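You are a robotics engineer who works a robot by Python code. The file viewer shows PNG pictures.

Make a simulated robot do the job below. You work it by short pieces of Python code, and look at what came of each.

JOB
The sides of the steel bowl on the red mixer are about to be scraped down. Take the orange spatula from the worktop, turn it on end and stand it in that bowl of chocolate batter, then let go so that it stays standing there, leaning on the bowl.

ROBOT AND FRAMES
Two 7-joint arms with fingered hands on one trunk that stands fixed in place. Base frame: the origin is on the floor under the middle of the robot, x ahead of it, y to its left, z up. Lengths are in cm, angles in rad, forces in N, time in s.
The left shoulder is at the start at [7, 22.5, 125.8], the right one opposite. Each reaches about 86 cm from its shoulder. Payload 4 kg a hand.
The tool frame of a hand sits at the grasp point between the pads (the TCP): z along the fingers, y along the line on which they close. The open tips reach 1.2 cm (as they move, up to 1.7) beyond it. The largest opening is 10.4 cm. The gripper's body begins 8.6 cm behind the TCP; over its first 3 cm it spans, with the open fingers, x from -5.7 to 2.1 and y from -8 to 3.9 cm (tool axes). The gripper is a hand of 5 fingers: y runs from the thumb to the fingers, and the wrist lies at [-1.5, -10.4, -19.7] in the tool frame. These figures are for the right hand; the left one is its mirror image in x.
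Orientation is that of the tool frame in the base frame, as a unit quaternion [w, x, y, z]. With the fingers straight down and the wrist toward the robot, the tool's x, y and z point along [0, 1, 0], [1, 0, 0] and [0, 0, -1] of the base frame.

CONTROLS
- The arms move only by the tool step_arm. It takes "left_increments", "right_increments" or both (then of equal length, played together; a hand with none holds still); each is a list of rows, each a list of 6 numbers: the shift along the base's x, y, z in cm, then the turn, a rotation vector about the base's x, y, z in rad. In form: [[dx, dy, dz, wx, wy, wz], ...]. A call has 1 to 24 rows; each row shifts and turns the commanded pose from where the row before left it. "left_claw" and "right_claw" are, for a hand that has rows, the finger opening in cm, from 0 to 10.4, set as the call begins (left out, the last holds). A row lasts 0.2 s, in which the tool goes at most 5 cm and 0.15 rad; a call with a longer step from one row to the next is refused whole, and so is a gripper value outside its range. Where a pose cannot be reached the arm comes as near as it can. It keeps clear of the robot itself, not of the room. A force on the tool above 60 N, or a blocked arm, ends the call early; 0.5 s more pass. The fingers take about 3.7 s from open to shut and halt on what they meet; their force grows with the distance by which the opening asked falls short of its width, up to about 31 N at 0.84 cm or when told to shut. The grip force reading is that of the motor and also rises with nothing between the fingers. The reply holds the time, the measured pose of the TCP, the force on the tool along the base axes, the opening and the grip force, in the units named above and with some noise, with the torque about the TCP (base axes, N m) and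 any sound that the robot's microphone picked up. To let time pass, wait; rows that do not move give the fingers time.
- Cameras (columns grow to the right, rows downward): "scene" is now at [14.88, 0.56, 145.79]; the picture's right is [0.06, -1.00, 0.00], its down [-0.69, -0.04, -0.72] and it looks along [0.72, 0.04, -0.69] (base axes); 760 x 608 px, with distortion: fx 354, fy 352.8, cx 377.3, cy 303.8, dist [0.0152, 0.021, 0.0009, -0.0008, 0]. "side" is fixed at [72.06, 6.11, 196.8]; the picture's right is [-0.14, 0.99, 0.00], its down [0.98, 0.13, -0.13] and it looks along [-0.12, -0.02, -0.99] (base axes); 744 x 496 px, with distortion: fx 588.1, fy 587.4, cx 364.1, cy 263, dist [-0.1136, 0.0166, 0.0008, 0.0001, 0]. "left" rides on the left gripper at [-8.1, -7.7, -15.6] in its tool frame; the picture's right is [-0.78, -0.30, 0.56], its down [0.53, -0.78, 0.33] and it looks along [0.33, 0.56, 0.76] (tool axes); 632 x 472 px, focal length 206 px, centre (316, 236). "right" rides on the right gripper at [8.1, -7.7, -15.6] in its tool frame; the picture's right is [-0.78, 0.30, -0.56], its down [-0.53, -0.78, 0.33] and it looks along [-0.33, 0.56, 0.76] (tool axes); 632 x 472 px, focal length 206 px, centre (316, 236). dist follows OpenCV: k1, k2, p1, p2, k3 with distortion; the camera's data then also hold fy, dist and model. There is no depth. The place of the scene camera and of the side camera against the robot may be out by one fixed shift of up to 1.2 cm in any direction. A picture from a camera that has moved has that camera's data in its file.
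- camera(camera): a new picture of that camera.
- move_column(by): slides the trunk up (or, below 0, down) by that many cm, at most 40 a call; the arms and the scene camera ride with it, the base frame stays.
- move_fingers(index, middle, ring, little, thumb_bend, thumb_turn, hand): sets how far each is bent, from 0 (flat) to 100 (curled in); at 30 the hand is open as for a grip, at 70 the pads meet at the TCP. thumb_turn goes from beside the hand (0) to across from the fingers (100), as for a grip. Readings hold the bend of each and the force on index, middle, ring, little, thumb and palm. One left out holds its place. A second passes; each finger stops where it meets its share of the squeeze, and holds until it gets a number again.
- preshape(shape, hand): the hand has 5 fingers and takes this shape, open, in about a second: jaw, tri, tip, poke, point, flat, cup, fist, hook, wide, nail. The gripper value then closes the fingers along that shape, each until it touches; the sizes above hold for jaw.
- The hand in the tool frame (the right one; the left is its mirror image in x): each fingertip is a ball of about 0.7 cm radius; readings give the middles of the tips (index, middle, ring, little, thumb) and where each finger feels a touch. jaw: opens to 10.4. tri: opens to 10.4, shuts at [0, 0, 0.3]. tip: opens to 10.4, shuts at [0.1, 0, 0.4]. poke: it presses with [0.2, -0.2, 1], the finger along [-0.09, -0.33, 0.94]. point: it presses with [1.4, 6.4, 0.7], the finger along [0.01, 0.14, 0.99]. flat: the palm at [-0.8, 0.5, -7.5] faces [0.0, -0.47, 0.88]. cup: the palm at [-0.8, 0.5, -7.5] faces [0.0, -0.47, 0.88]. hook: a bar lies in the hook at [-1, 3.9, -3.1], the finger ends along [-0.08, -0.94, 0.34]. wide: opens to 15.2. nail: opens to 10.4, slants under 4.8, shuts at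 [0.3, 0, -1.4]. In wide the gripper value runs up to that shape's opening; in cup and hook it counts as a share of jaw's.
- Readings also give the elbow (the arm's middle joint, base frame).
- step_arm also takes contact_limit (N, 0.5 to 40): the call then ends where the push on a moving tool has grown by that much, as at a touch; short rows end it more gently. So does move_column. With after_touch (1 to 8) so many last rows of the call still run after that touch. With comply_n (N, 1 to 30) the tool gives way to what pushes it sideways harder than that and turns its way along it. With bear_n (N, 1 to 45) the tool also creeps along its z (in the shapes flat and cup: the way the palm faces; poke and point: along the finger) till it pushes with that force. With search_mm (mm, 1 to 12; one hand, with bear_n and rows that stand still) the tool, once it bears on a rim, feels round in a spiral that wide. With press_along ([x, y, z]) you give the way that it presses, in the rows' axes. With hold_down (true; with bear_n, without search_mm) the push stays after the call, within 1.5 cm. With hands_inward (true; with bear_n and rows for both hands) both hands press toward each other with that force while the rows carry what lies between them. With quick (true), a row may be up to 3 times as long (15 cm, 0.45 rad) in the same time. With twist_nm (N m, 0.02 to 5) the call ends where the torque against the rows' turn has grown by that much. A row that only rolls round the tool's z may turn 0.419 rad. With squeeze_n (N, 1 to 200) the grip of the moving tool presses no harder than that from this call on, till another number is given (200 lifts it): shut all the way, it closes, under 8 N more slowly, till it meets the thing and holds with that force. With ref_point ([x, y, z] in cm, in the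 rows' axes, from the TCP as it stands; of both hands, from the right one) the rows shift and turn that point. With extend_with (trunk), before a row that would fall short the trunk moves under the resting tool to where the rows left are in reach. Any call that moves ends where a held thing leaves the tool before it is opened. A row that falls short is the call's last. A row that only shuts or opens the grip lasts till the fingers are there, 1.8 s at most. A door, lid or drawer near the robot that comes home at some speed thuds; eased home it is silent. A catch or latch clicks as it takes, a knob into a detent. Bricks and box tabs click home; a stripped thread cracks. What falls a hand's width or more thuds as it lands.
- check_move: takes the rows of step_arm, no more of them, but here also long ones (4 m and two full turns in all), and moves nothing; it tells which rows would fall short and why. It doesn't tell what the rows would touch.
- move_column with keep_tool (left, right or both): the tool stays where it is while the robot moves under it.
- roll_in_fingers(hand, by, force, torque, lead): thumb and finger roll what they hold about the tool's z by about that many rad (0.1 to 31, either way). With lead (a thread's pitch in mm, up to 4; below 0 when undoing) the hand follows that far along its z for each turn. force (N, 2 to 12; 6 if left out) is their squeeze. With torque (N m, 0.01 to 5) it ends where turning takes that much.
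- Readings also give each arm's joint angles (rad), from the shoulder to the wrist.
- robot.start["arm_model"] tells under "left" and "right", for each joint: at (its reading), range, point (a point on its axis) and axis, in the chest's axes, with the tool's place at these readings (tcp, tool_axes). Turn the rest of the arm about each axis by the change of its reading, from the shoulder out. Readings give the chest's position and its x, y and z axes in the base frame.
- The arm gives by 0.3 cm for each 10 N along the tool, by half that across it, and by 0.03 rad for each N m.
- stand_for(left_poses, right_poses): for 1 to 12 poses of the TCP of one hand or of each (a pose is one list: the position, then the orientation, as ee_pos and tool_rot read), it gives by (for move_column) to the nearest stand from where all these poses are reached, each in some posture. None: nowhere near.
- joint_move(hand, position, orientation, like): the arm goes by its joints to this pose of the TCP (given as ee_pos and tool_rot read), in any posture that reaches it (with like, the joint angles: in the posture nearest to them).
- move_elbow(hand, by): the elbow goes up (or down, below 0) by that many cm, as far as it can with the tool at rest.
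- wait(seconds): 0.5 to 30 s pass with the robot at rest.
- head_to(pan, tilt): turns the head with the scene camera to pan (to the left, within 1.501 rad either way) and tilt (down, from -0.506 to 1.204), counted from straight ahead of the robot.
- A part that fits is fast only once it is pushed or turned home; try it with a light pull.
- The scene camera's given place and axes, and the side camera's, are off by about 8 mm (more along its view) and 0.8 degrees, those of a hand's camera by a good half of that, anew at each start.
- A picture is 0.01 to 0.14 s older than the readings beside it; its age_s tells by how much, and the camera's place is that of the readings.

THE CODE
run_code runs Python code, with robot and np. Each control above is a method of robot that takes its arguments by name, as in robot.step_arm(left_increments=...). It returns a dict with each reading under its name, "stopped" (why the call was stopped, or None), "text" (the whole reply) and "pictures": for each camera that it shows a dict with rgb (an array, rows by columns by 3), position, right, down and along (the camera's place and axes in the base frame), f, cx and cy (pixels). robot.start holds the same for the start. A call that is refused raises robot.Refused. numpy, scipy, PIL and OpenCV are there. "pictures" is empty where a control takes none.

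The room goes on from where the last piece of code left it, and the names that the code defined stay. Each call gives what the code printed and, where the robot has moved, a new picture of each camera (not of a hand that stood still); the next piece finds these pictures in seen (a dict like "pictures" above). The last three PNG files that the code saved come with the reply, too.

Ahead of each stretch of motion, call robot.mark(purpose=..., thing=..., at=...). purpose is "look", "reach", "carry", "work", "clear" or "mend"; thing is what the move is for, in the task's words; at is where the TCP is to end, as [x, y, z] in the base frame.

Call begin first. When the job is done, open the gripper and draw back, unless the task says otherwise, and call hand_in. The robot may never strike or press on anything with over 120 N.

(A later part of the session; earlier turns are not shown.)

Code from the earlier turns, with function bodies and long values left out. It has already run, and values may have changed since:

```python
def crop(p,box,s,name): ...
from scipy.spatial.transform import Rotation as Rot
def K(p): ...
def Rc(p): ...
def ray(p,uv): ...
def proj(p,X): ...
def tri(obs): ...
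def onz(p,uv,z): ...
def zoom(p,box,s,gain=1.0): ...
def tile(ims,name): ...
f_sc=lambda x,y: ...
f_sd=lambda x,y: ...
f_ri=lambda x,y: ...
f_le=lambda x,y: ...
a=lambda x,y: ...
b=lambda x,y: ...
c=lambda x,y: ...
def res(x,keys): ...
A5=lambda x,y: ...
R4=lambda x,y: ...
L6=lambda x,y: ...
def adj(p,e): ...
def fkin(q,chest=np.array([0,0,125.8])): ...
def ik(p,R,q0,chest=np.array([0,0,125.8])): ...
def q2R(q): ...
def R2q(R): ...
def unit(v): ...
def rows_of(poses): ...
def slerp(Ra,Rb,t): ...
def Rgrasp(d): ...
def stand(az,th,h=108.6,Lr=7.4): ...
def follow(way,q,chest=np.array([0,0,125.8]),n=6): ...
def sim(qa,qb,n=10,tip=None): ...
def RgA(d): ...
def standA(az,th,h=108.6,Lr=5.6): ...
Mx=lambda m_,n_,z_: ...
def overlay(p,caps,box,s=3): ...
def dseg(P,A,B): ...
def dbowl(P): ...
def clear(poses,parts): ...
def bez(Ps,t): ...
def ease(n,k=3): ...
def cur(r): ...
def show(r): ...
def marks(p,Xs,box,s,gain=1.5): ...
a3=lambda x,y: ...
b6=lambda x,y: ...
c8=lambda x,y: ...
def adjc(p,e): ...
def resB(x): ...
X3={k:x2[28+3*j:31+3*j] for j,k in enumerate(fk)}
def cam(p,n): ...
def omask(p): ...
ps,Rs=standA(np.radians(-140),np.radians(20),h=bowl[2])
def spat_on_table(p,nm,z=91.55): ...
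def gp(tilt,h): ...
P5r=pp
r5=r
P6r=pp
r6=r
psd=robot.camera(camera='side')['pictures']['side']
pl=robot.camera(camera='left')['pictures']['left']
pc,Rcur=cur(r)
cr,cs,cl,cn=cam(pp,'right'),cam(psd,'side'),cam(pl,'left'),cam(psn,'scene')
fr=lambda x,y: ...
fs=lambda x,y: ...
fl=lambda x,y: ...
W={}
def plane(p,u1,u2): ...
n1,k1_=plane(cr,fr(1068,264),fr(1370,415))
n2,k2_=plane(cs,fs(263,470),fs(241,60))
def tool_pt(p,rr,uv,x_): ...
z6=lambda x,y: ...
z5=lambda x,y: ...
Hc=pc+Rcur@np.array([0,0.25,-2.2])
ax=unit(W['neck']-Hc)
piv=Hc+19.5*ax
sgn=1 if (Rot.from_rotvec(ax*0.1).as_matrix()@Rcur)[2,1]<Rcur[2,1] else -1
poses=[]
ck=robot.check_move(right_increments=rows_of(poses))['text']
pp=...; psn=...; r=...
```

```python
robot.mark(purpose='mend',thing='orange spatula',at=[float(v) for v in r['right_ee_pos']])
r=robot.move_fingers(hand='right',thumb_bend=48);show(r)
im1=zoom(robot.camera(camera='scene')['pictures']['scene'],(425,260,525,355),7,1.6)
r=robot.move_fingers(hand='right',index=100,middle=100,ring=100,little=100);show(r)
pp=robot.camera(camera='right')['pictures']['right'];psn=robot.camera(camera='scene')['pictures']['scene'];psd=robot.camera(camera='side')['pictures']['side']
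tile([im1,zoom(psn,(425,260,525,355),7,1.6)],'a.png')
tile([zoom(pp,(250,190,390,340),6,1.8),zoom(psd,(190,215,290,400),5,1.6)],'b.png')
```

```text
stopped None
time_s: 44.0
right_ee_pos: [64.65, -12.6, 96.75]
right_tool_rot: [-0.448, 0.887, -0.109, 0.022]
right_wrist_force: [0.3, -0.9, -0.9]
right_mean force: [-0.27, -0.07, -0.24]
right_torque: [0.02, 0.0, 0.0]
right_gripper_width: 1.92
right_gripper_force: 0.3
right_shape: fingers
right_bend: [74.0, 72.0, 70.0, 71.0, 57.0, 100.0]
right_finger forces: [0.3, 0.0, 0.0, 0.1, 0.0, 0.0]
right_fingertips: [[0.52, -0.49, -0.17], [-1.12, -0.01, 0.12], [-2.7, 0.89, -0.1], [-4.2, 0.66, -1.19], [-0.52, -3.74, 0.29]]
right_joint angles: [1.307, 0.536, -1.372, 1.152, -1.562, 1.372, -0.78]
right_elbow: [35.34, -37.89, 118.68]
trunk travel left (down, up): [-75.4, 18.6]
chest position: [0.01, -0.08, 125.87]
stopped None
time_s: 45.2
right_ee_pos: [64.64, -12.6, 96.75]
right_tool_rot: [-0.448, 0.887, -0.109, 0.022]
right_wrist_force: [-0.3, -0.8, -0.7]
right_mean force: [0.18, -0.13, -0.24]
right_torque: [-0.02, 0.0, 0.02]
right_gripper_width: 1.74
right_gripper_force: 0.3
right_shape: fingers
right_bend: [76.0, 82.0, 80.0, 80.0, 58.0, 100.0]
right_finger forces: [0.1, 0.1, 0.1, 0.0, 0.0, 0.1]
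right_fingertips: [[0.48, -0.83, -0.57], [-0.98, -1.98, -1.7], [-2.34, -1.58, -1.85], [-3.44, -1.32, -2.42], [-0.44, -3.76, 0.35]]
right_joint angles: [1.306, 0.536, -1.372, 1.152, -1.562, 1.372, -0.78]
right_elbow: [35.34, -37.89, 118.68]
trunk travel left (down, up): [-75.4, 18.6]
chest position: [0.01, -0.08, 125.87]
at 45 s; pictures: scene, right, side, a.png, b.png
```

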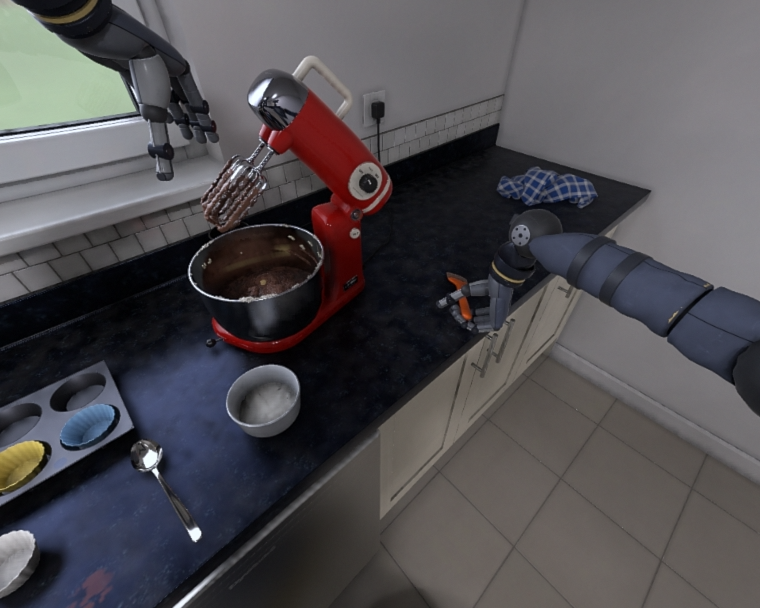

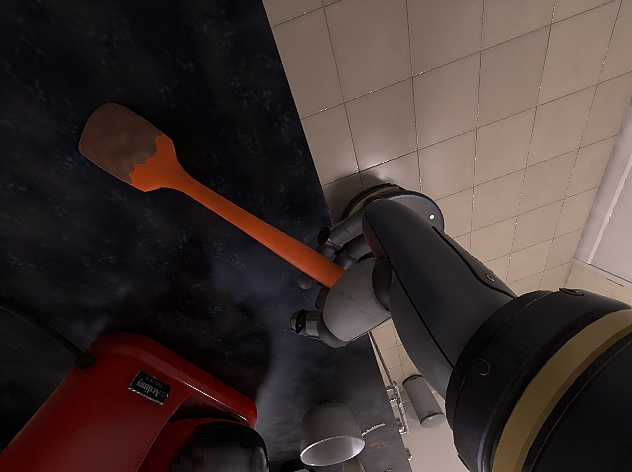

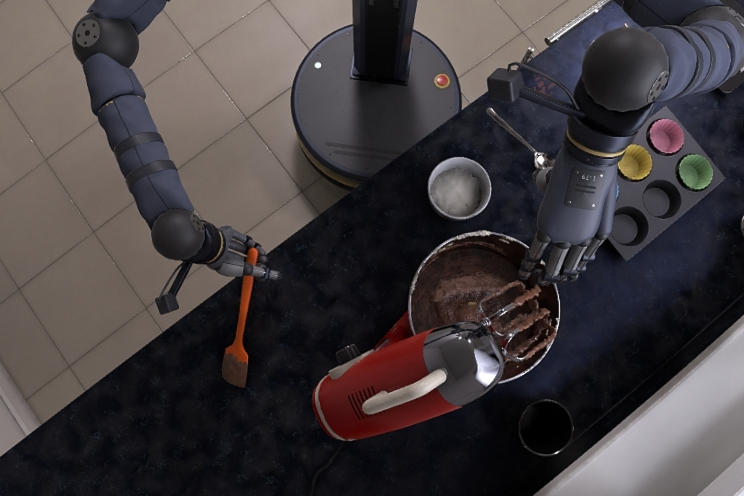

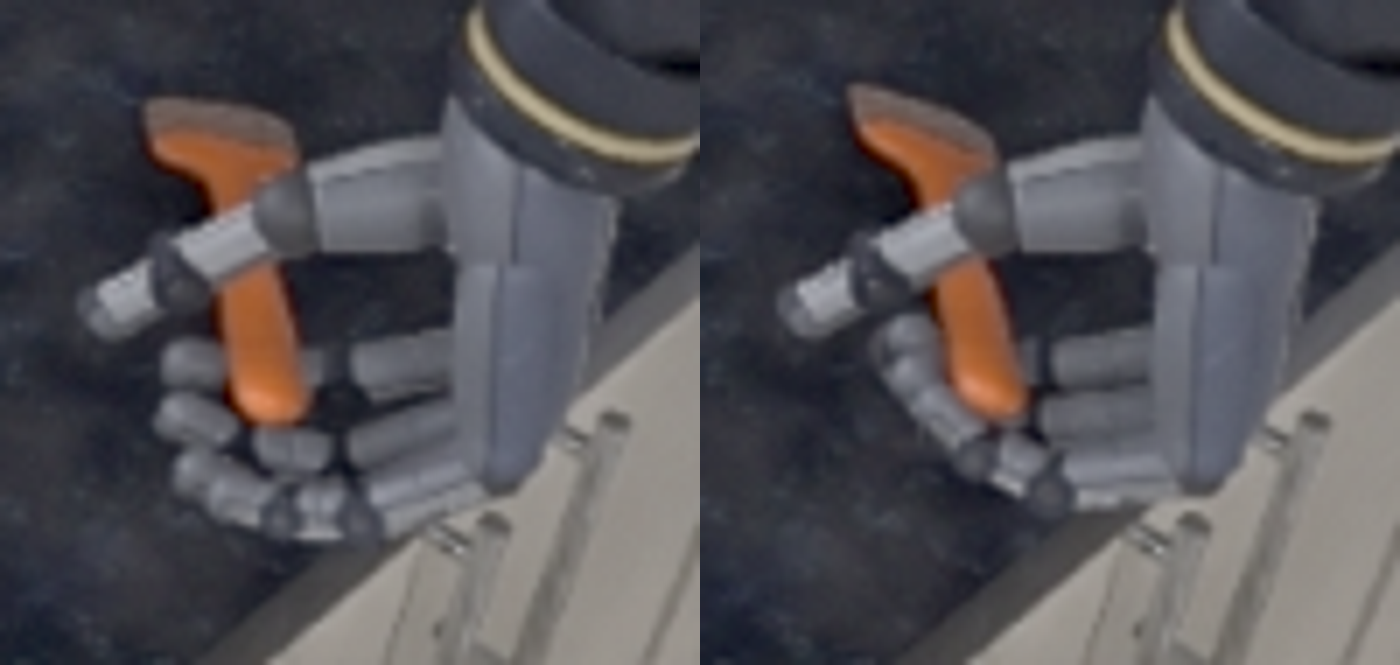

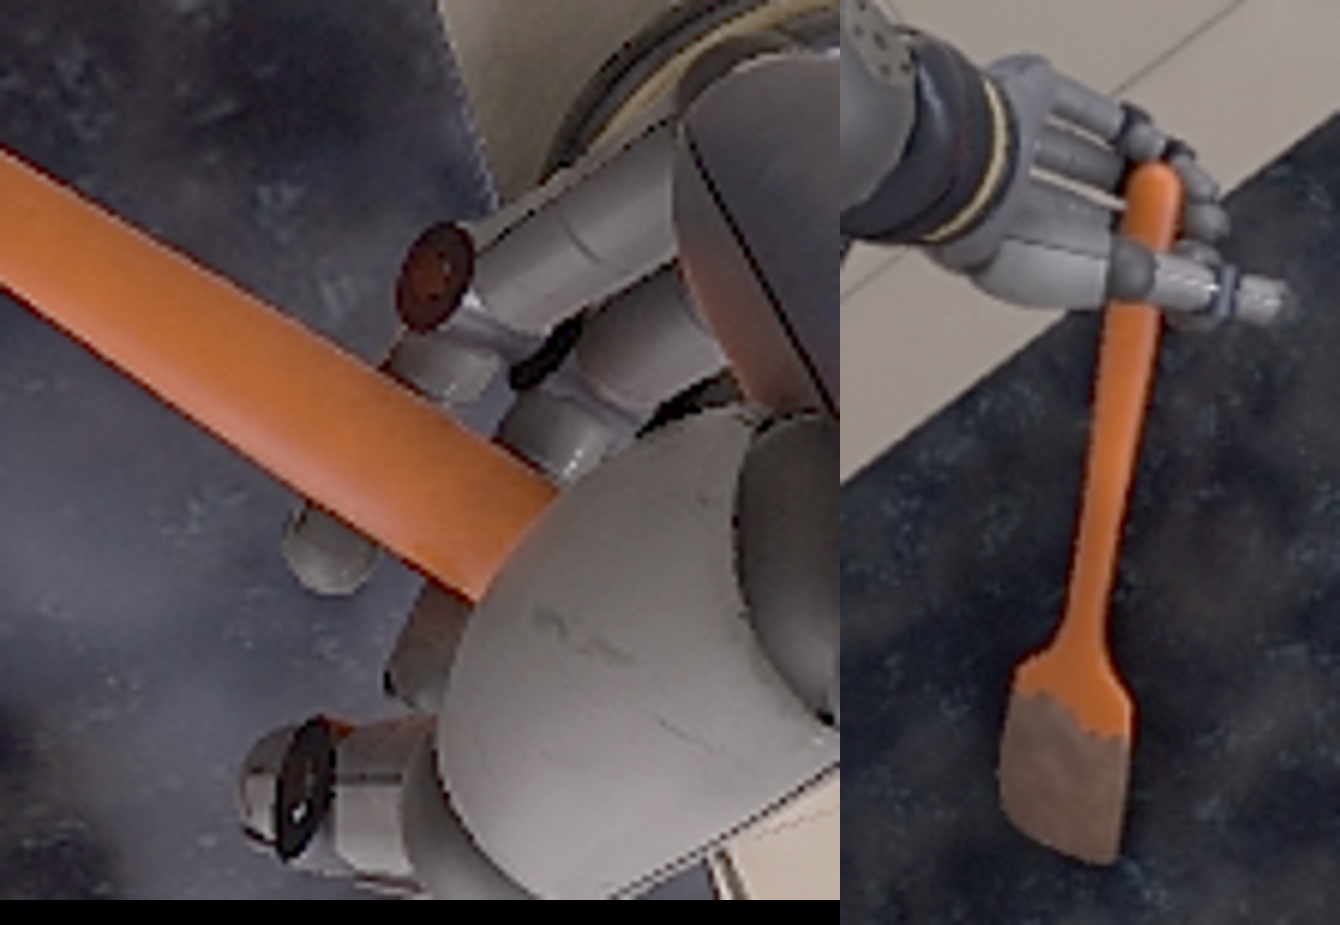

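```python
r=robot.wait(seconds=2.0);show(r)
def views():
    global pp,psn,psd
    pp=robot.camera(camera='right')['pictures']['right'];psn=robot.camera(camera='scene')['pictures']['scene'];psd=robot.camera(camera='side')['pictures']['side']
views()
tile([zoom(psn,(425,260,525,355),7,1.6)],'a.png')
tile([zoom(pp,(250,190,390,340),6,1.8),zoom(psd,(190,215,290,400),5,1.6)],'b.png')
```

```text
stopped None
time_s: 47.3
right_ee_pos: [64.64, -12.6, 96.75]
right_tool_rot: [-0.448, 0.887, -0.109, 0.022]
right_wrist_force: [-0.6, -0.3, -0.4]
right_mean force: [0.03, -0.12, -0.34]
right_torque: [-0.02, -0.02, 0.01]
right_gripper_width: 1.73
right_gripper_force: 0.4
right_shape: fingers
right_bend: [83.0, 90.0, 90.0, 89.0, 43.0, 100.0]
right_finger forces: [0.3, 0.0, 0.1, 0.0, 0.0, 0.0]
right_fingertips: [[0.33, -1.7, -2.24], [-0.99, -1.99, -3.81], [-2.33, -2.41, -4.18], [-3.27, -1.97, -4.39], [-0.5, -3.58, 0.33]]
right_joint angles: [1.306, 0.536, -1.372, 1.152, -1.562, 1.372, -0.78]
right_elbow: [35.34, -37.89, 118.68]
trunk travel left (down, up): [-75.4, 18.6]
chest position: [0.01, -0.08, 125.87]
at 47 s; pictures: scene, side, a.png, b.png
```

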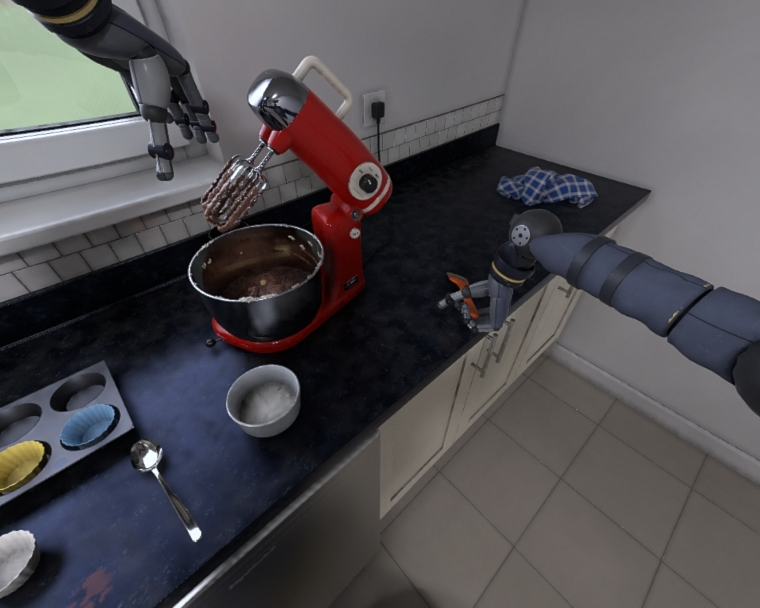

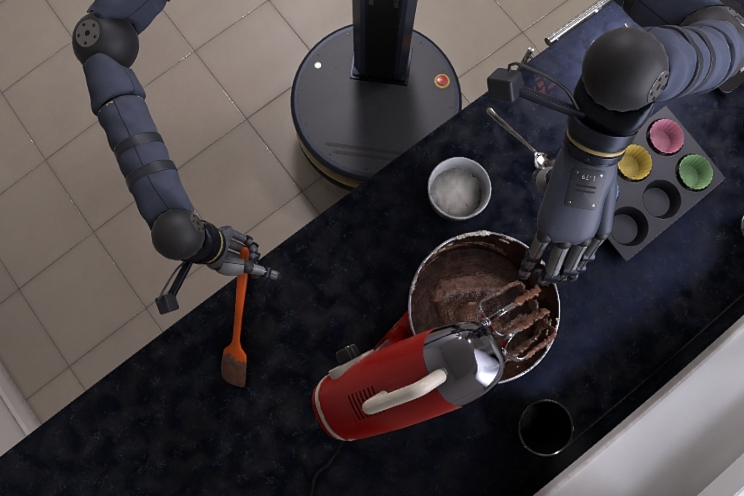

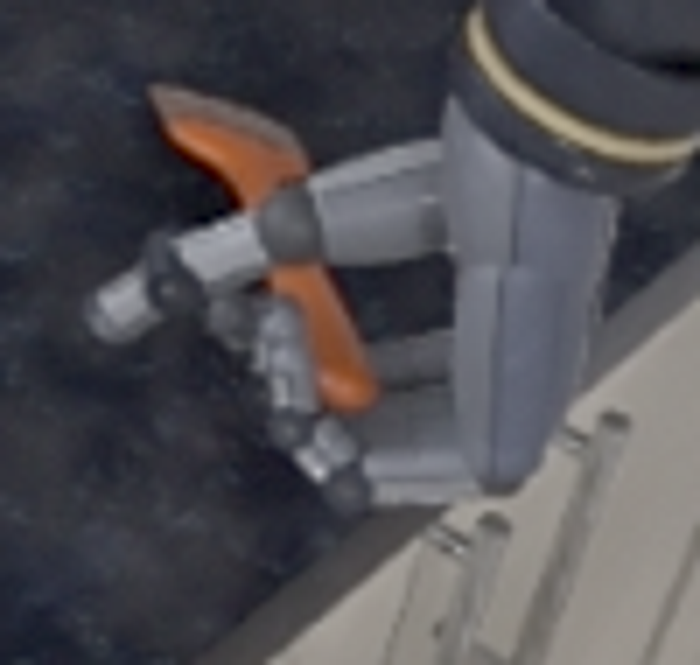

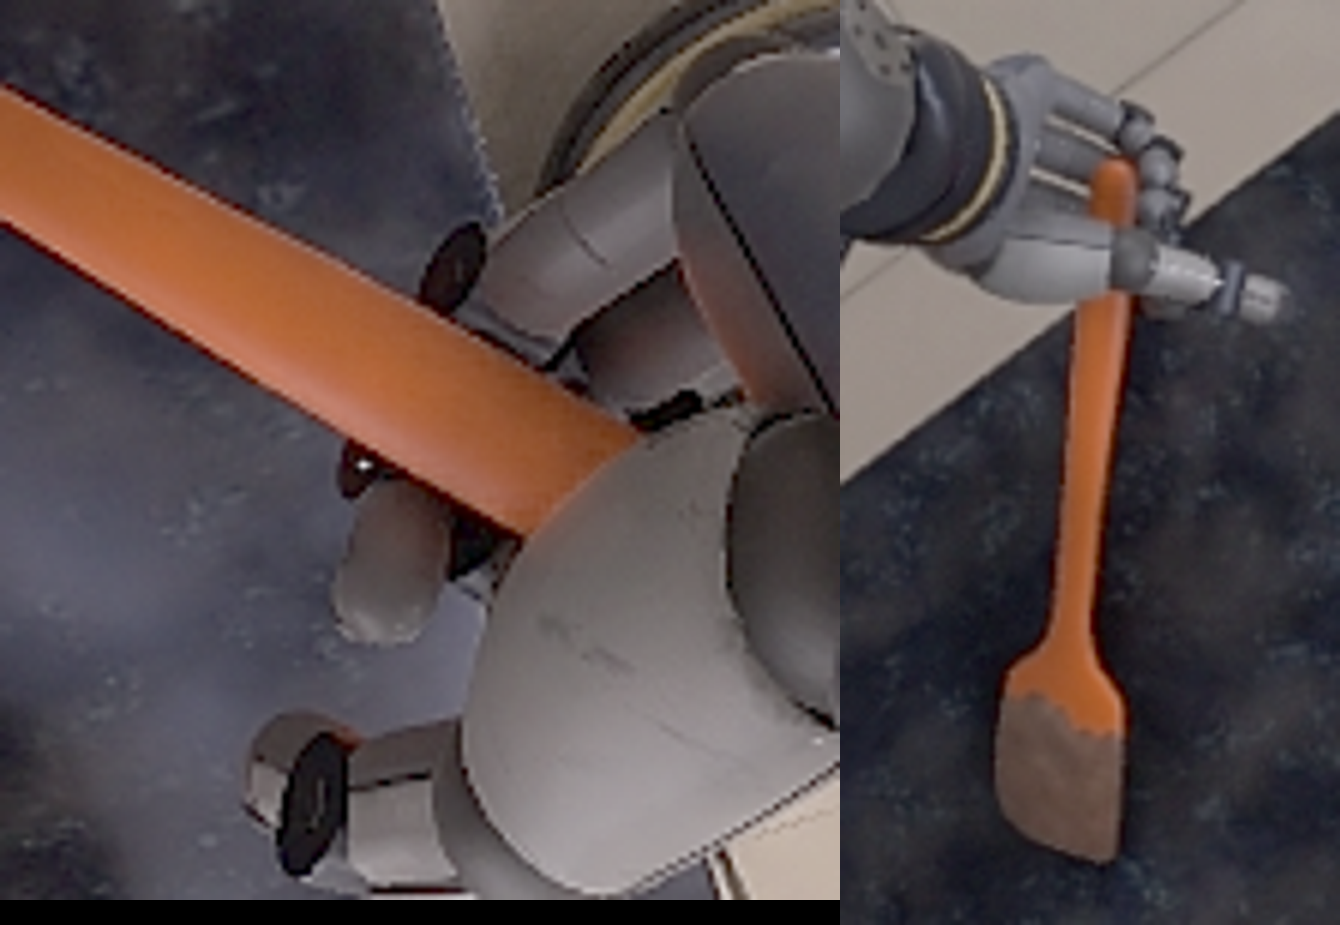

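```python
r=robot.wait(seconds=3.5);show(r)
views()
tile([zoom(psn,(425,260,525,355),7,1.6)],'a.png')
tile([zoom(pp,(250,190,390,340),6,1.8),zoom(psd,(190,215,290,400),5,1.6)],'b.png')
```

```text
stopped None
time_s: 50.8
right_ee_pos: [64.64, -12.59, 96.74]
right_tool_rot: [-0.447, 0.888, -0.109, 0.022]
right_wrist_force: [0.3, 0.1, -1.1]
right_mean force: [-0.02, 0.04, -0.31]
right_torque: [0.02, 0.0, 0.03]
right_gripper_width: 3.66
right_gripper_force: 1.0
right_shape: fingers
right_bend: [93.0, 98.0, 100.0, 100.0, 42.0, 100.0]
right_finger forces: [1.0, 0.2, 0.0, 0.0, 0.0, 0.0]
right_fingertips: [[0.23, -1.63, -4.45], [-0.97, -0.7, -5.51], [-2.46, -0.98, -6.26], [-3.63, -0.99, -6.59], [-0.5, -3.58, 0.33]]
right_touch: [[1.05, 0.53, -3.96], [-0.9, -0.12, -5.33], -, -, -]
right_joint angles: [1.306, 0.536, -1.372, 1.15, -1.562, 1.372, -0.78]
right_elbow: [35.34, -37.89, 118.68]
trunk travel left (down, up): [-75.4, 18.6]
chest position: [0.01, -0.08, 125.87]
at 51 s; pictures: scene, right, side, a.png, b.png
```

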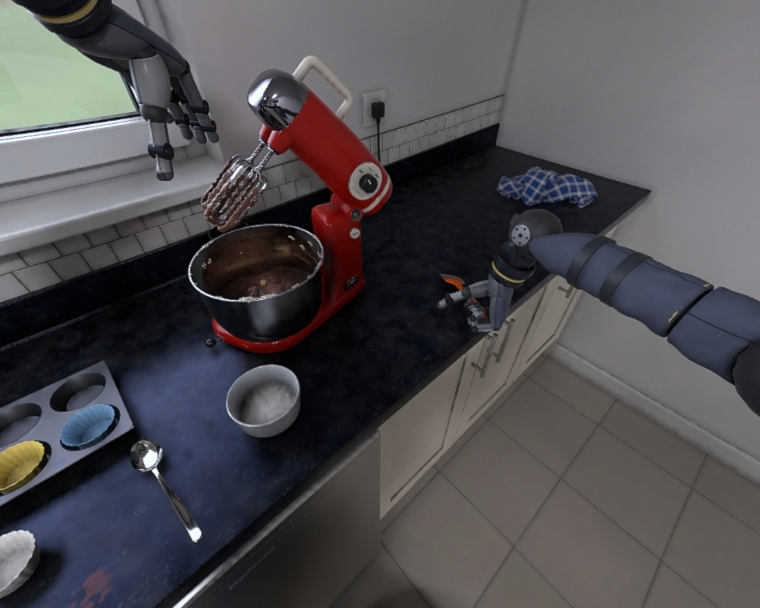

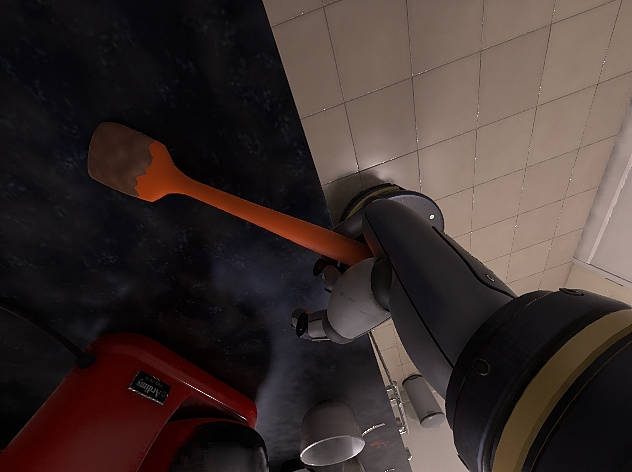

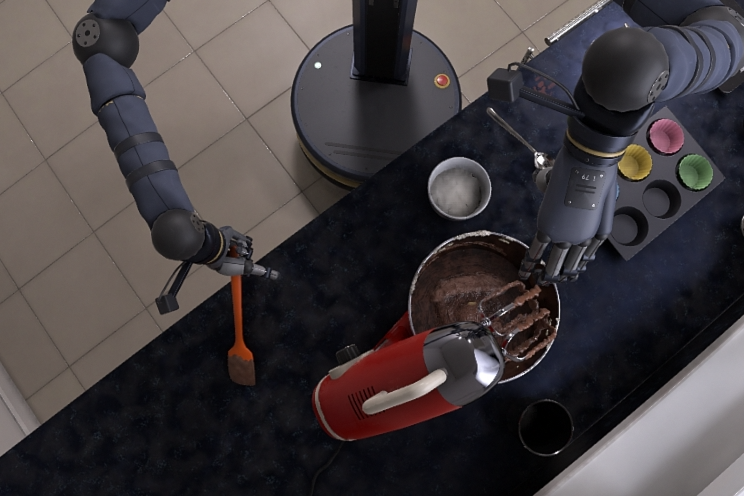

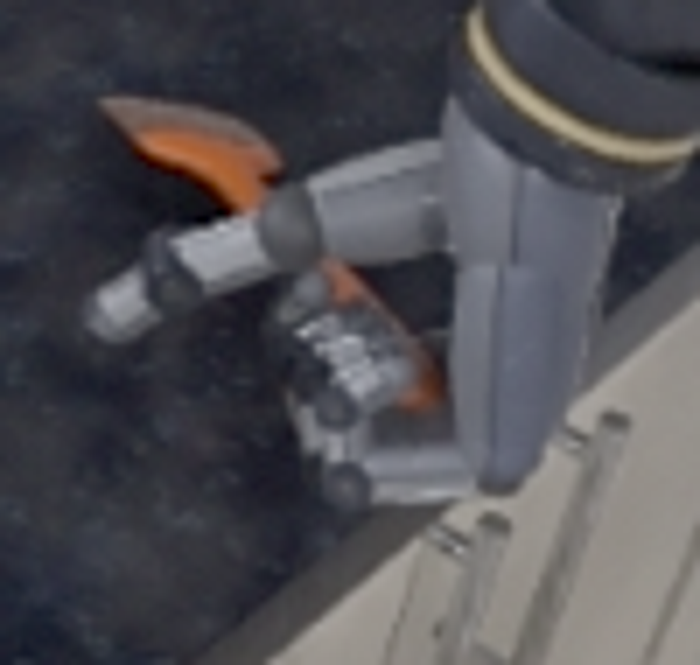

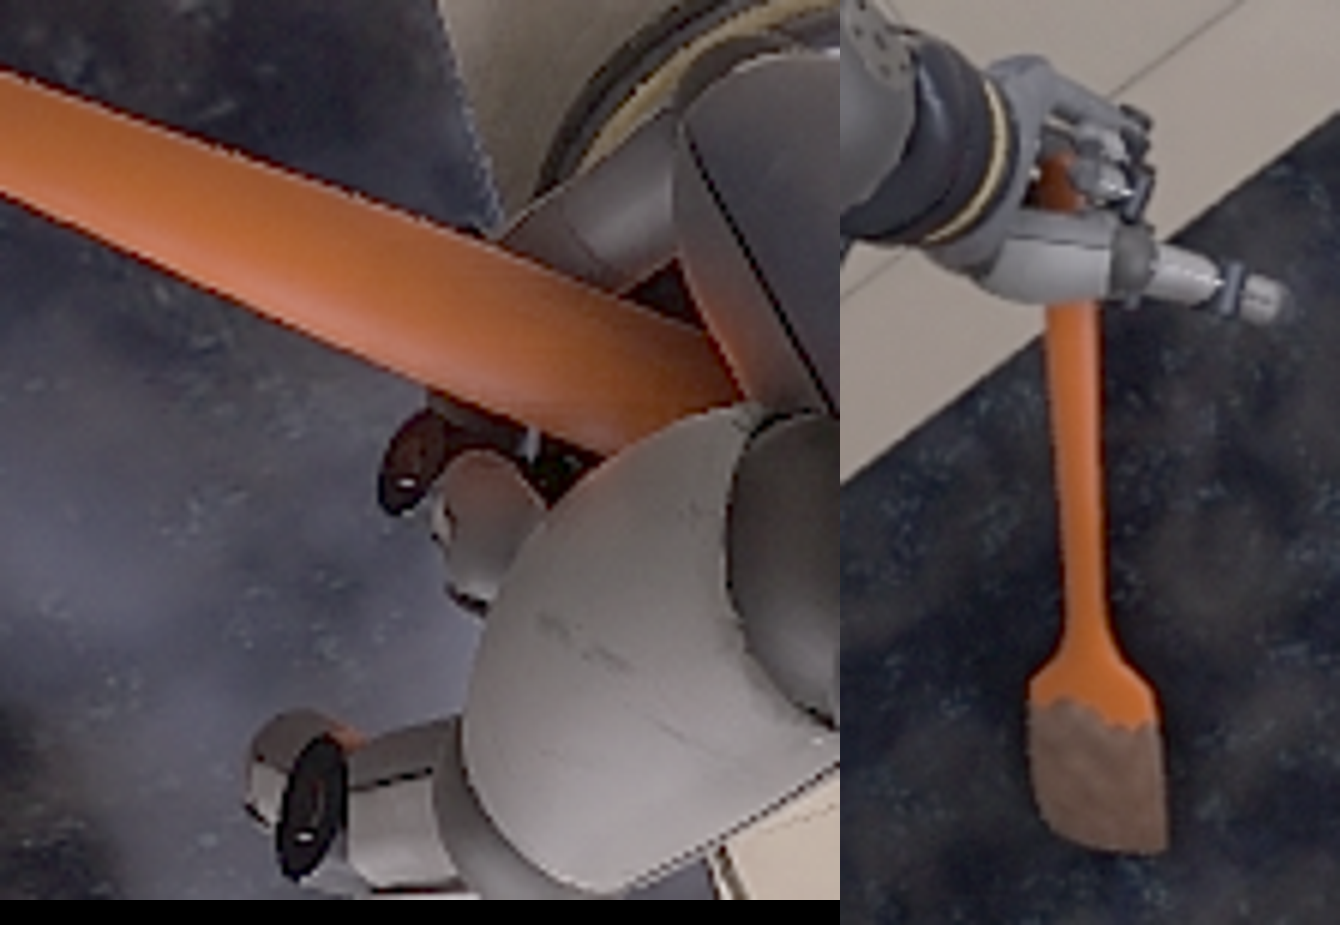

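```python
r=robot.wait(seconds=3.0);show(r)
views()
tile([zoom(psn,(425,260,525,355),7,1.6)],'a.png')
tile([zoom(pp,(250,190,390,340),6,1.8),zoom(psd,(190,215,290,400),5,1.6)],'b.png')
```

```text
stopped None
time_s: 54.0
right_ee_pos: [64.65, -12.59, 96.75]
right_tool_rot: [-0.447, 0.888, -0.109, 0.022]
right_wrist_force: [1.1, 0.7, -0.8]
right_mean force: [0.04, -0.17, -0.26]
right_torque: [0.01, 0.01, 0.0]
right_gripper_width: 3.93
right_gripper_force: 0.5
right_shape: fingers
right_bend: [94.0, 100.0, 100.0, 100.0, 42.0, 100.0]
right_finger forces: [0.6, 0.2, 0.0, 0.0, 0.0, 0.0]
right_fingertips: [[0.3, -1.48, -4.59], [-0.94, -0.74, -5.71], [-2.46, -0.98, -6.26], [-3.63, -0.99, -6.59], [-0.5, -3.58, 0.33]]
right_touch: [[1.05, 1.48, -4.92], [-1.0, -0.17, -5.64], -, -, -]
right_joint angles: [1.306, 0.536, -1.372, 1.152, -1.562, 1.372, -0.78]
right_elbow: [35.34, -37.89, 118.68]
trunk travel left (down, up): [-75.4, 18.6]
chest position: [0.01, -0.08, 125.87]
at 54 s; pictures: scene, side, a.png, b.png
```

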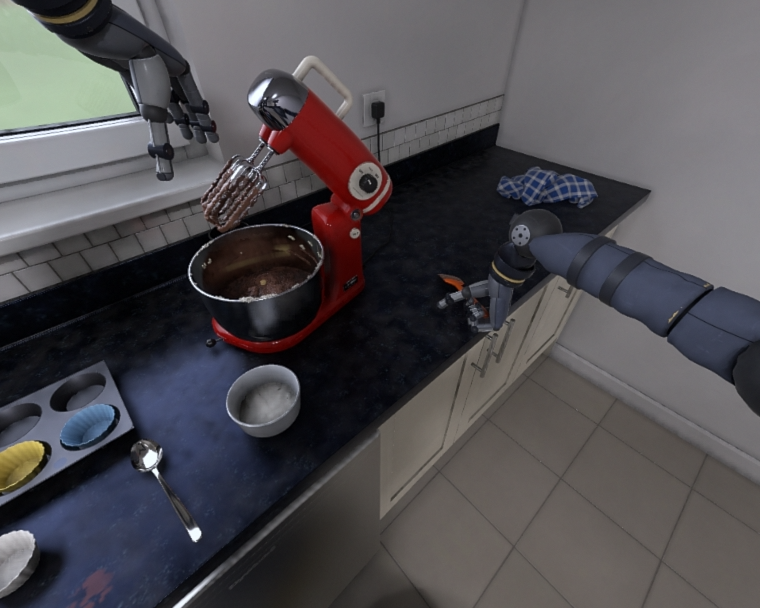

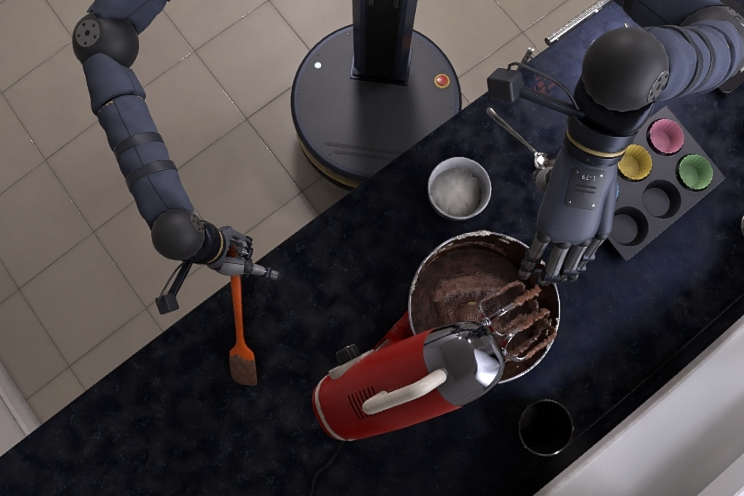

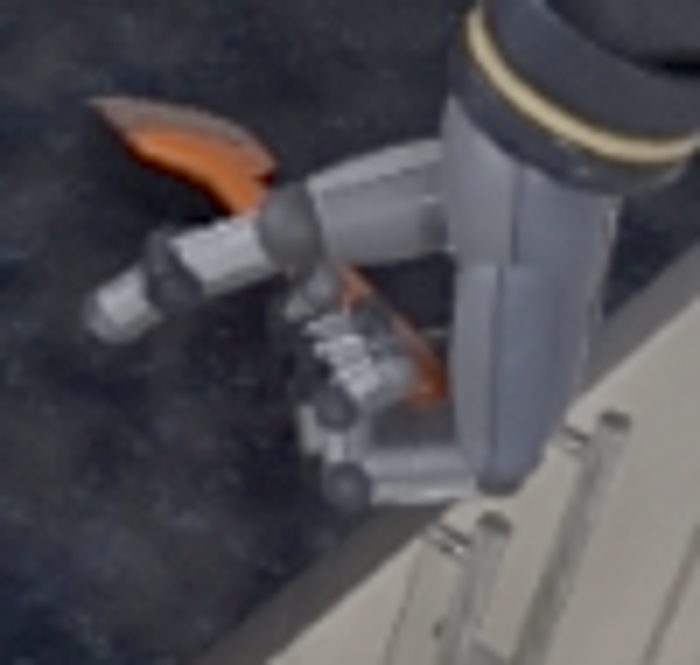

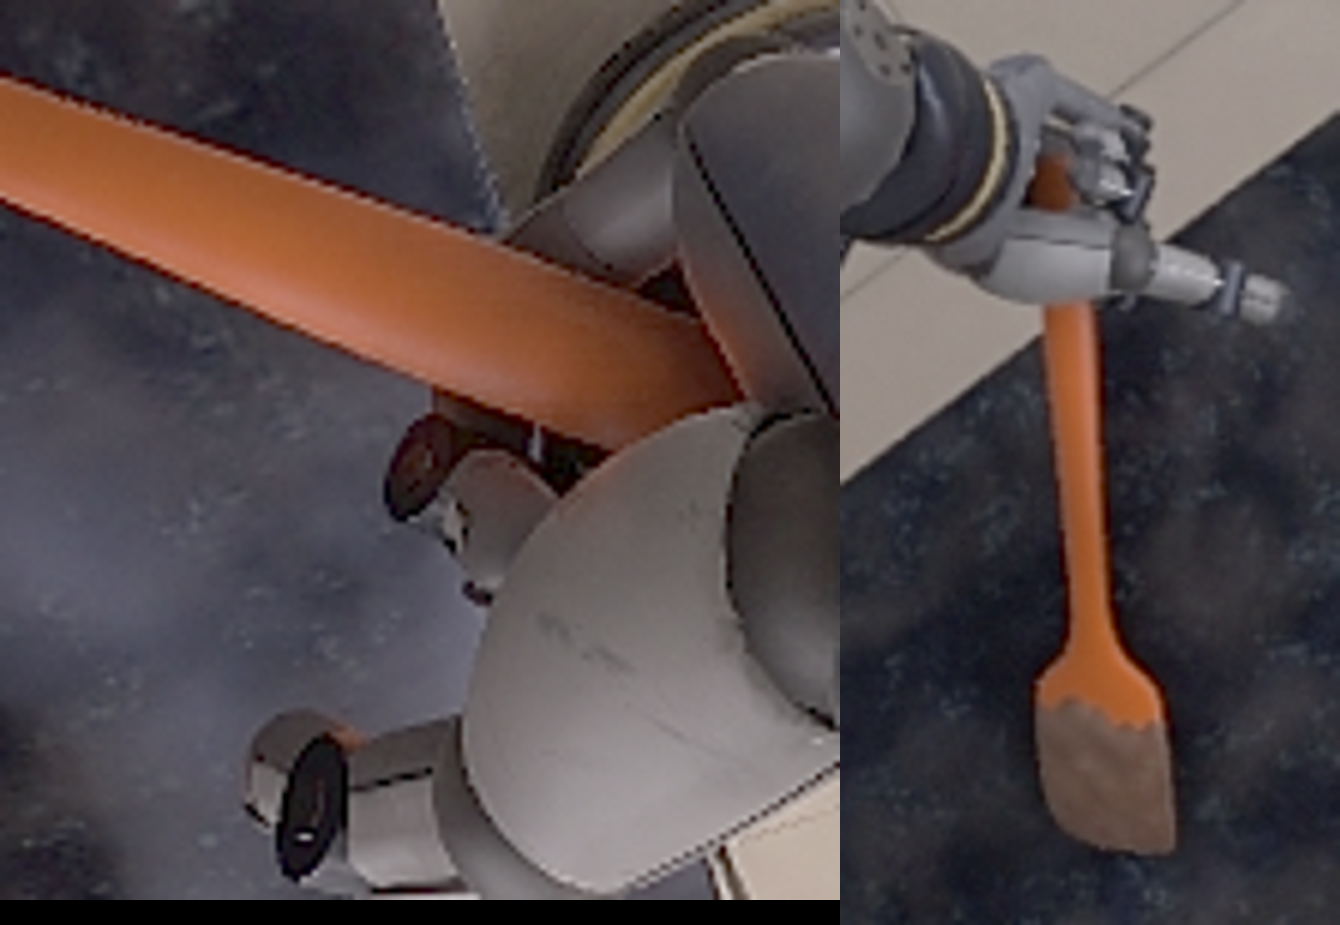

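```python
pc,Rcur=cur(r)
cr,cs=cam(pp,'right'),cam(psd,'side')
s5=lambda x,y:(190+(x-840)/5,215+y/5)
for k,(a_,b_) in{'corner':((89,174),(1172,852)),'shL':((139,197),(1163,720)),'shR':((156,141),(1037,710)),'neck':((186,185.5),(1090,630))}.items():
    W[k],e=tri([(cr,a_),(cs,s5(*b_))]);print(k,W[k],e,(W[k]-pc)@Rcur)
n1,k1_=plane(cr,(186,185.5),z6(600,372));n2,k2_=plane(cs,s5(1090,630),s5(1070,320))
for x_ in(0.5,-2):
    X=np.linalg.solve(np.array([n1,n2,Rcur[:,0]]),[k1_,k2_,Rcur[:,0]@pc+x_]);print('handle',X,(X-pc)@Rcur,np.linalg.norm(X-W['neck']),np.linalg.norm(X-(W['shL']+W['shR'])/2))
    if x_==0.5:Hc=X
ax=unit(W['neck']-Hc);print(ax,ax@Rcur,'model',np.linalg.norm(X3['hend']-(X3['shL']+X3['shR'])/2))
```

```text
corner [ 84.01 -11.95  91.32] [0.07 0.07] [19.06  0.6   6.4 ]
shL [ 79.33 -12.59  93.45] [0.13 0.13] [14.51  0.08  3.98]
shR [ 79.49 -17.19  92.47] [0.08 0.08] [15.71  3.49  0.97]
neck [ 76.35 -15.37  94.23] [0.08 0.08] [12.15  1.58  0.91]
handle [ 64.32 -17.06  98.95] [ 0.5   0.88 -4.89] 13.032769789812553 16.381748018253575
handle [ 61.73 -17.42  99.94] [-2.    0.75 -6.12] 15.820655301249696 19.169517047995615
[ 0.92  0.13 -0.36] [0.89 0.05 0.45] model 20.093879051224672
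at 54 s; pictures: none, as the robot has not moved
```

```python
def frame(az,slope,roll):
    az,slope,roll=np.radians([az,slope,roll])
    x_=np.array([np.cos(az)*np.cos(slope),np.sin(az)*np.cos(slope),-np.sin(slope)]);l_=np.array([-np.sin(az),np.cos(az),0]);dn=np.cross(l_,x_)
    z_=np.sin(roll)*l_+np.cos(roll)*dn;return np.c_[x_,np.cross(z_,x_),z_]
Rt=frame(2,14,80);ht=np.array([0.5,1.0,-3.6])
Ha=pc+Rcur@ht;Hb=np.array([63.9,-15.0,97.9])
poses=[]
for t in ease(10):
    R_=slerp(Rcur,Rt,t);poses.append((Ha+(Hb-Ha)*t-R_@ht,R_))
print(Ha,poses[-1][0]);follow([poses[0],poses[-1]],np.array(r['right_joint angles']))
ck=robot.check_move(right_increments=rows_of(poses))['text'];print(ck)
if ck.startswith('every'):
    robot.mark(purpose='mend',thing='orange spatula',at=[float(v) for v in poses[-1][0]])
    r=robot.move_fingers(hand='right',index=80,middle=80,ring=80,little=80);show(r)
    r=robot.step_arm(right_increments=rows_of(poses));show(r)
    views()
    tile([zoom(psn,(425,260,525,355),7,1.6)],'a.png')
    tile([zoom(pp,(250,190,390,340),6,1.8),zoom(psd,(190,215,290,400),5,1.6)],'b.png')
```

```text
[ 64.47 -16.11  98.08] [ 63.37 -11.3   98.37]
  [ 63.37 -11.3   98.37] [ 1.19  0.45 -1.16  0.77 -1.2   1.53 -1.29] 0.0 elb [ 35.62 -35.22 115.29] wr [ 65.85 -28.83 112.03]
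every row is in reach
right fingertips at the last pose, as now bent (base frame): [[64.2, -15.8, 100.4], [62.9, -16.9, 100.2], [61.5, -17.5, 100.8], [60.5, -17.9, 101.2], [63.6, -10.5, 101.8]]
stopped None
time_s: 55.3
right_ee_pos: [64.64, -12.61, 96.75]
right_tool_rot: [-0.447, 0.888, -0.109, 0.022]
right_wrist_force: [0.3, -0.3, -1.0]
right_mean force: [0.01, 0.2, -0.32]
right_torque: [0.02, 0.02, -0.04]
right_gripper_width: 3.04
right_gripper_force: 0.0
right_shape: fingers
right_bend: [90.0, 91.0, 90.0, 91.0, 42.0, 100.0]
right_finger forces: [0.3, 0.0, 0.0, 0.1, 0.0, 0.0]
right_fingertips: [[0.38, -1.65, -3.72], [-0.88, -0.78, -4.21], [-2.49, -0.9, -4.62], [-3.49, -0.88, -5.31], [-0.5, -3.58, 0.33]]
right_joint angles: [1.306, 0.536, -1.372, 1.152, -1.562, 1.372, -0.78]
right_elbow: [35.23, -37.94, 118.43]
trunk travel left (down, up): [-75.4, 18.6]
chest position: [0.01, -0.08, 125.87]
stopped None
time_s: 57.9
right_ee_pos: [63.12, -11.41, 98.24]
right_tool_rot: [-0.638, 0.76, -0.066, -0.104]
right_wrist_force: [-0.3, -0.1, 0.0]
right_torque: [0.03, -0.01, 0.0]
right_gripper_width: 1.44
right_gripper_force: 0.2
right_shape: fingers
right_bend: [81.0, 82.0, 82.0, 84.0, 42.0, 100.0]
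right_finger forces: [0.4, 0.0, 0.1, 0.0, 0.0, 0.0]
right_fingertips: [[0.37, -1.34, -1.59], [-0.98, -1.09, -2.02], [-2.51, -1.38, -2.42], [-3.49, -1.11, -3.81], [-0.5, -3.58, 0.33]]
right_joint angles: [1.187, 0.464, -1.161, 0.794, -1.187, 1.52, -1.283]
right_elbow: [35.44, -35.63, 115.14]
right joints allow a turn about the tool's z of: [0.175, -1.745]
trunk travel left (down, up): [-75.4, 18.6]
chest position: [0.02, -0.06, 125.87]
at 58 s; pictures: scene, right, side, a.png, b.png
```

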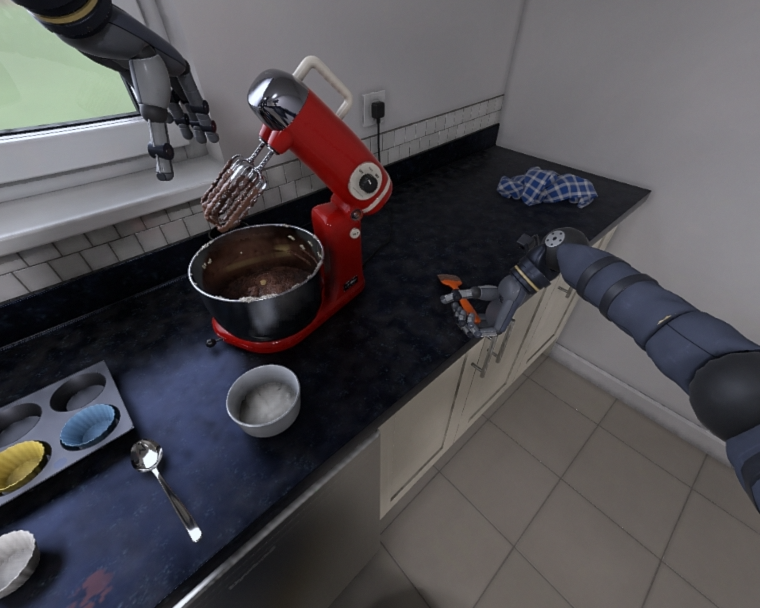

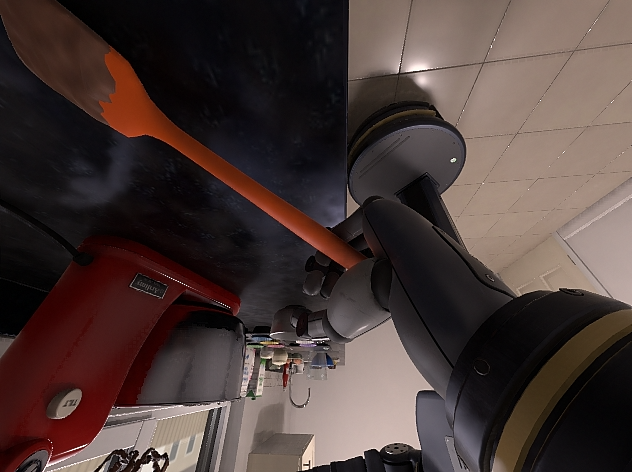

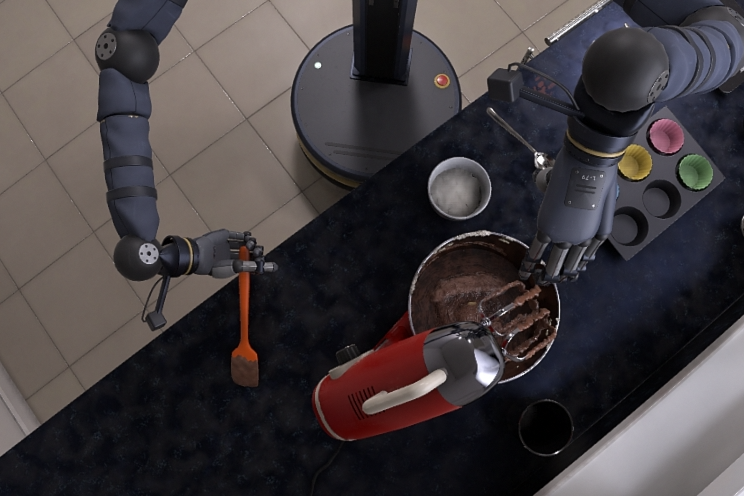

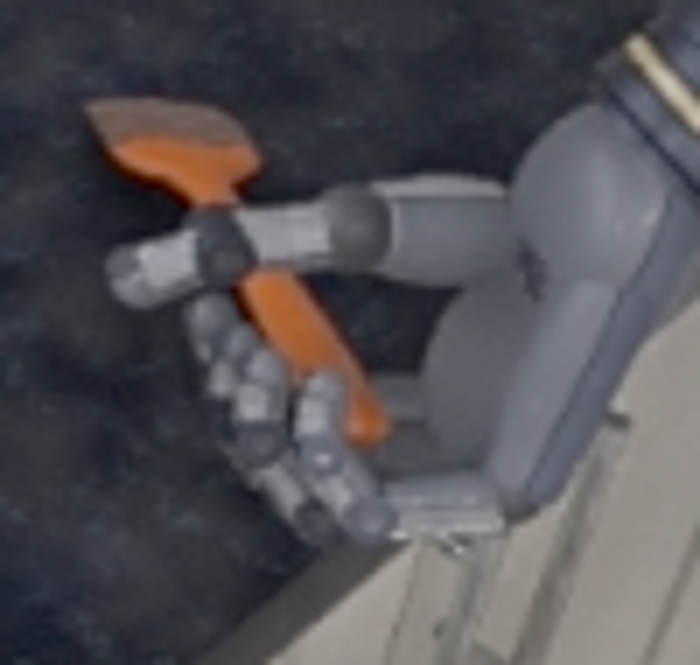

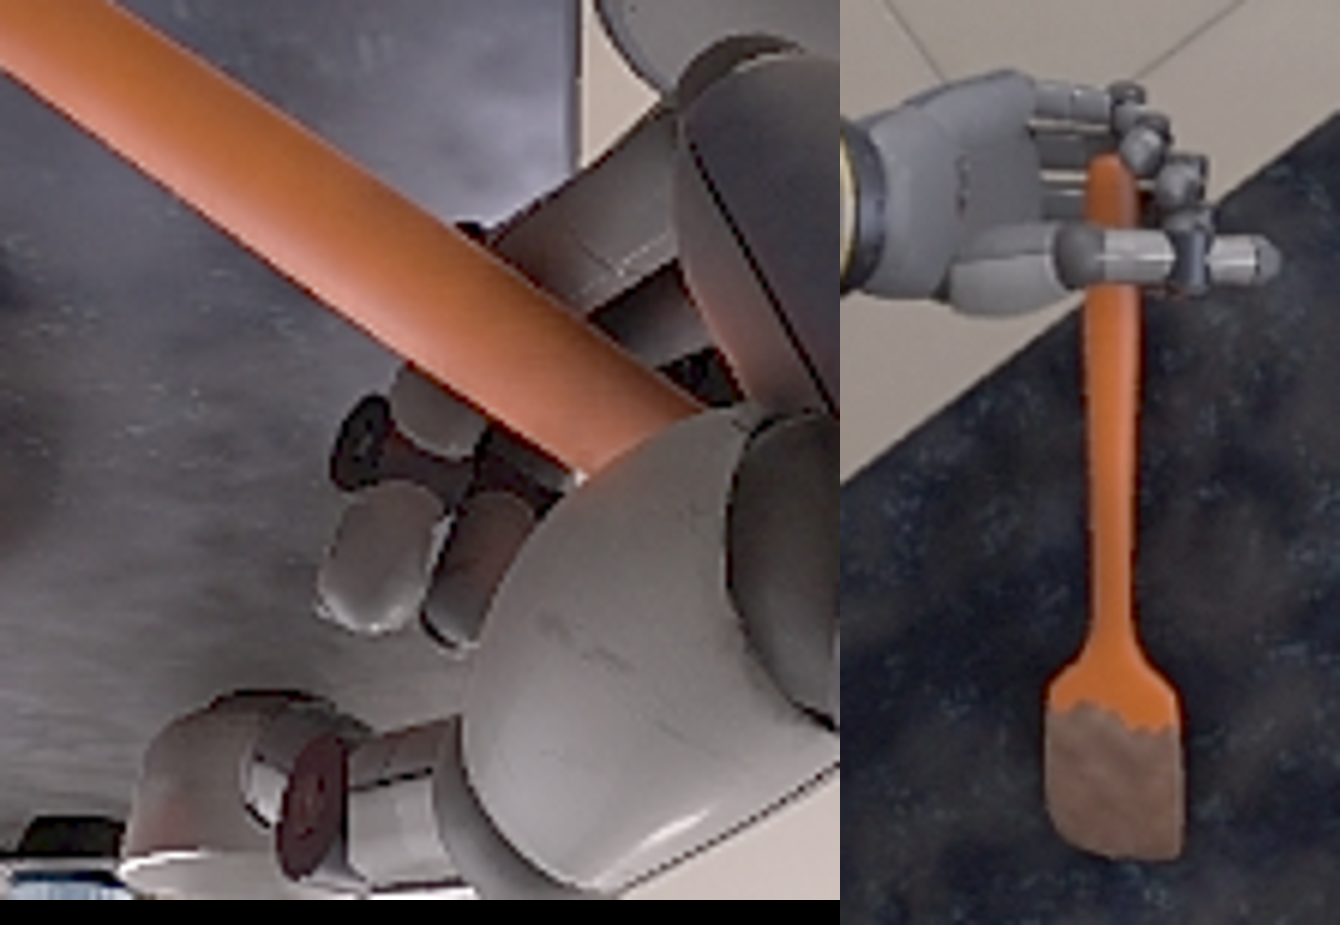

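```python
def brief(r):
    print(r['stopped'],r['time_s'],r['right_ee_pos'],'bend',r['right_bend'],'F',r['right_finger forces'],'\n  tips',r['right_fingertips'],'\n  touch',r.get('right_touch'),'wrist',r.get('right_mean force',r['right_wrist_force']))
def handviews():
    views()
    tile([zoom(psn,(425,260,525,355),7,1.6)],'a.png')
    tile([zoom(pp,(250,190,390,340),6,1.8),zoom(psd,(190,215,290,400),5,1.6)],'b.png')
r=robot.move_fingers(hand='right',index=56,middle=56,ring=56,little=56);brief(r)
r=robot.wait(seconds=1.0);brief(r)
r=robot.move_fingers(hand='right',thumb_bend=85);brief(r)
r=robot.wait(seconds=2.5);brief(r)
handviews()
```

```text
None 59.2 [63.13, -11.4, 98.22] bend [67.0, 67.0, 70.0, 74.0, 58.0, 100.0] F [0.3, 0.0, 0.1, 0.0, 0.1, 0.1] 
  tips [[0.56, 1.48, 0.18], [-1.17, 1.35, 0.01], [-2.65, 1.22, -0.53], [-3.74, 0.66, -2.26], [-0.52, -3.71, 0.26]] 
  touch None wrist [0.18, 0.0, -0.52]
None 60.2 [63.14, -11.42, 98.22] bend [56.0, 57.0, 56.0, 65.0, 50.0, 100.0] F [0.3, 0.1, 0.1, 0.0, 0.0, 0.0] 
  tips [[0.55, 2.5, 0.47], [-1.14, 2.51, 0.5], [-2.75, 2.65, -0.04], [-4.06, 1.92, -1.64], [-0.57, -3.57, 0.24]] 
  touch None wrist [0.1, 0.22, -0.05]
None 61.5 [63.14, -11.41, 98.22] bend [56.0, 57.0, 56.0, 56.0, 83.0, 100.0] F [0.3, 0.1, 0.0, 0.1, 0.0, 0.1] 
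  tips [[0.55, 2.5, 0.47], [-1.14, 2.51, 0.5], [-2.75, 2.65, -0.04], [-4.17, 2.65, -1.22], [0.36, 1.7, -0.99]] 
  touch None wrist [-0.2, 0.04, -0.22]
None 64.0 [63.14, -11.41, 98.22] bend [56.0, 57.0, 56.0, 56.0, 83.0, 100.0] F [0.3, 0.1, 0.1, 0.0, 0.1, 0.0] 
  tips [[0.55, 2.5, 0.47], [-1.14, 2.51, 0.5], [-2.75, 2.65, -0.04], [-4.17, 2.65, -1.22], [0.5, 1.73, -1.1]] 
  touch None wrist [-0.21, 0.08, -0.54]
at 64 s; pictures: scene, right, side, a.png, b.png
```

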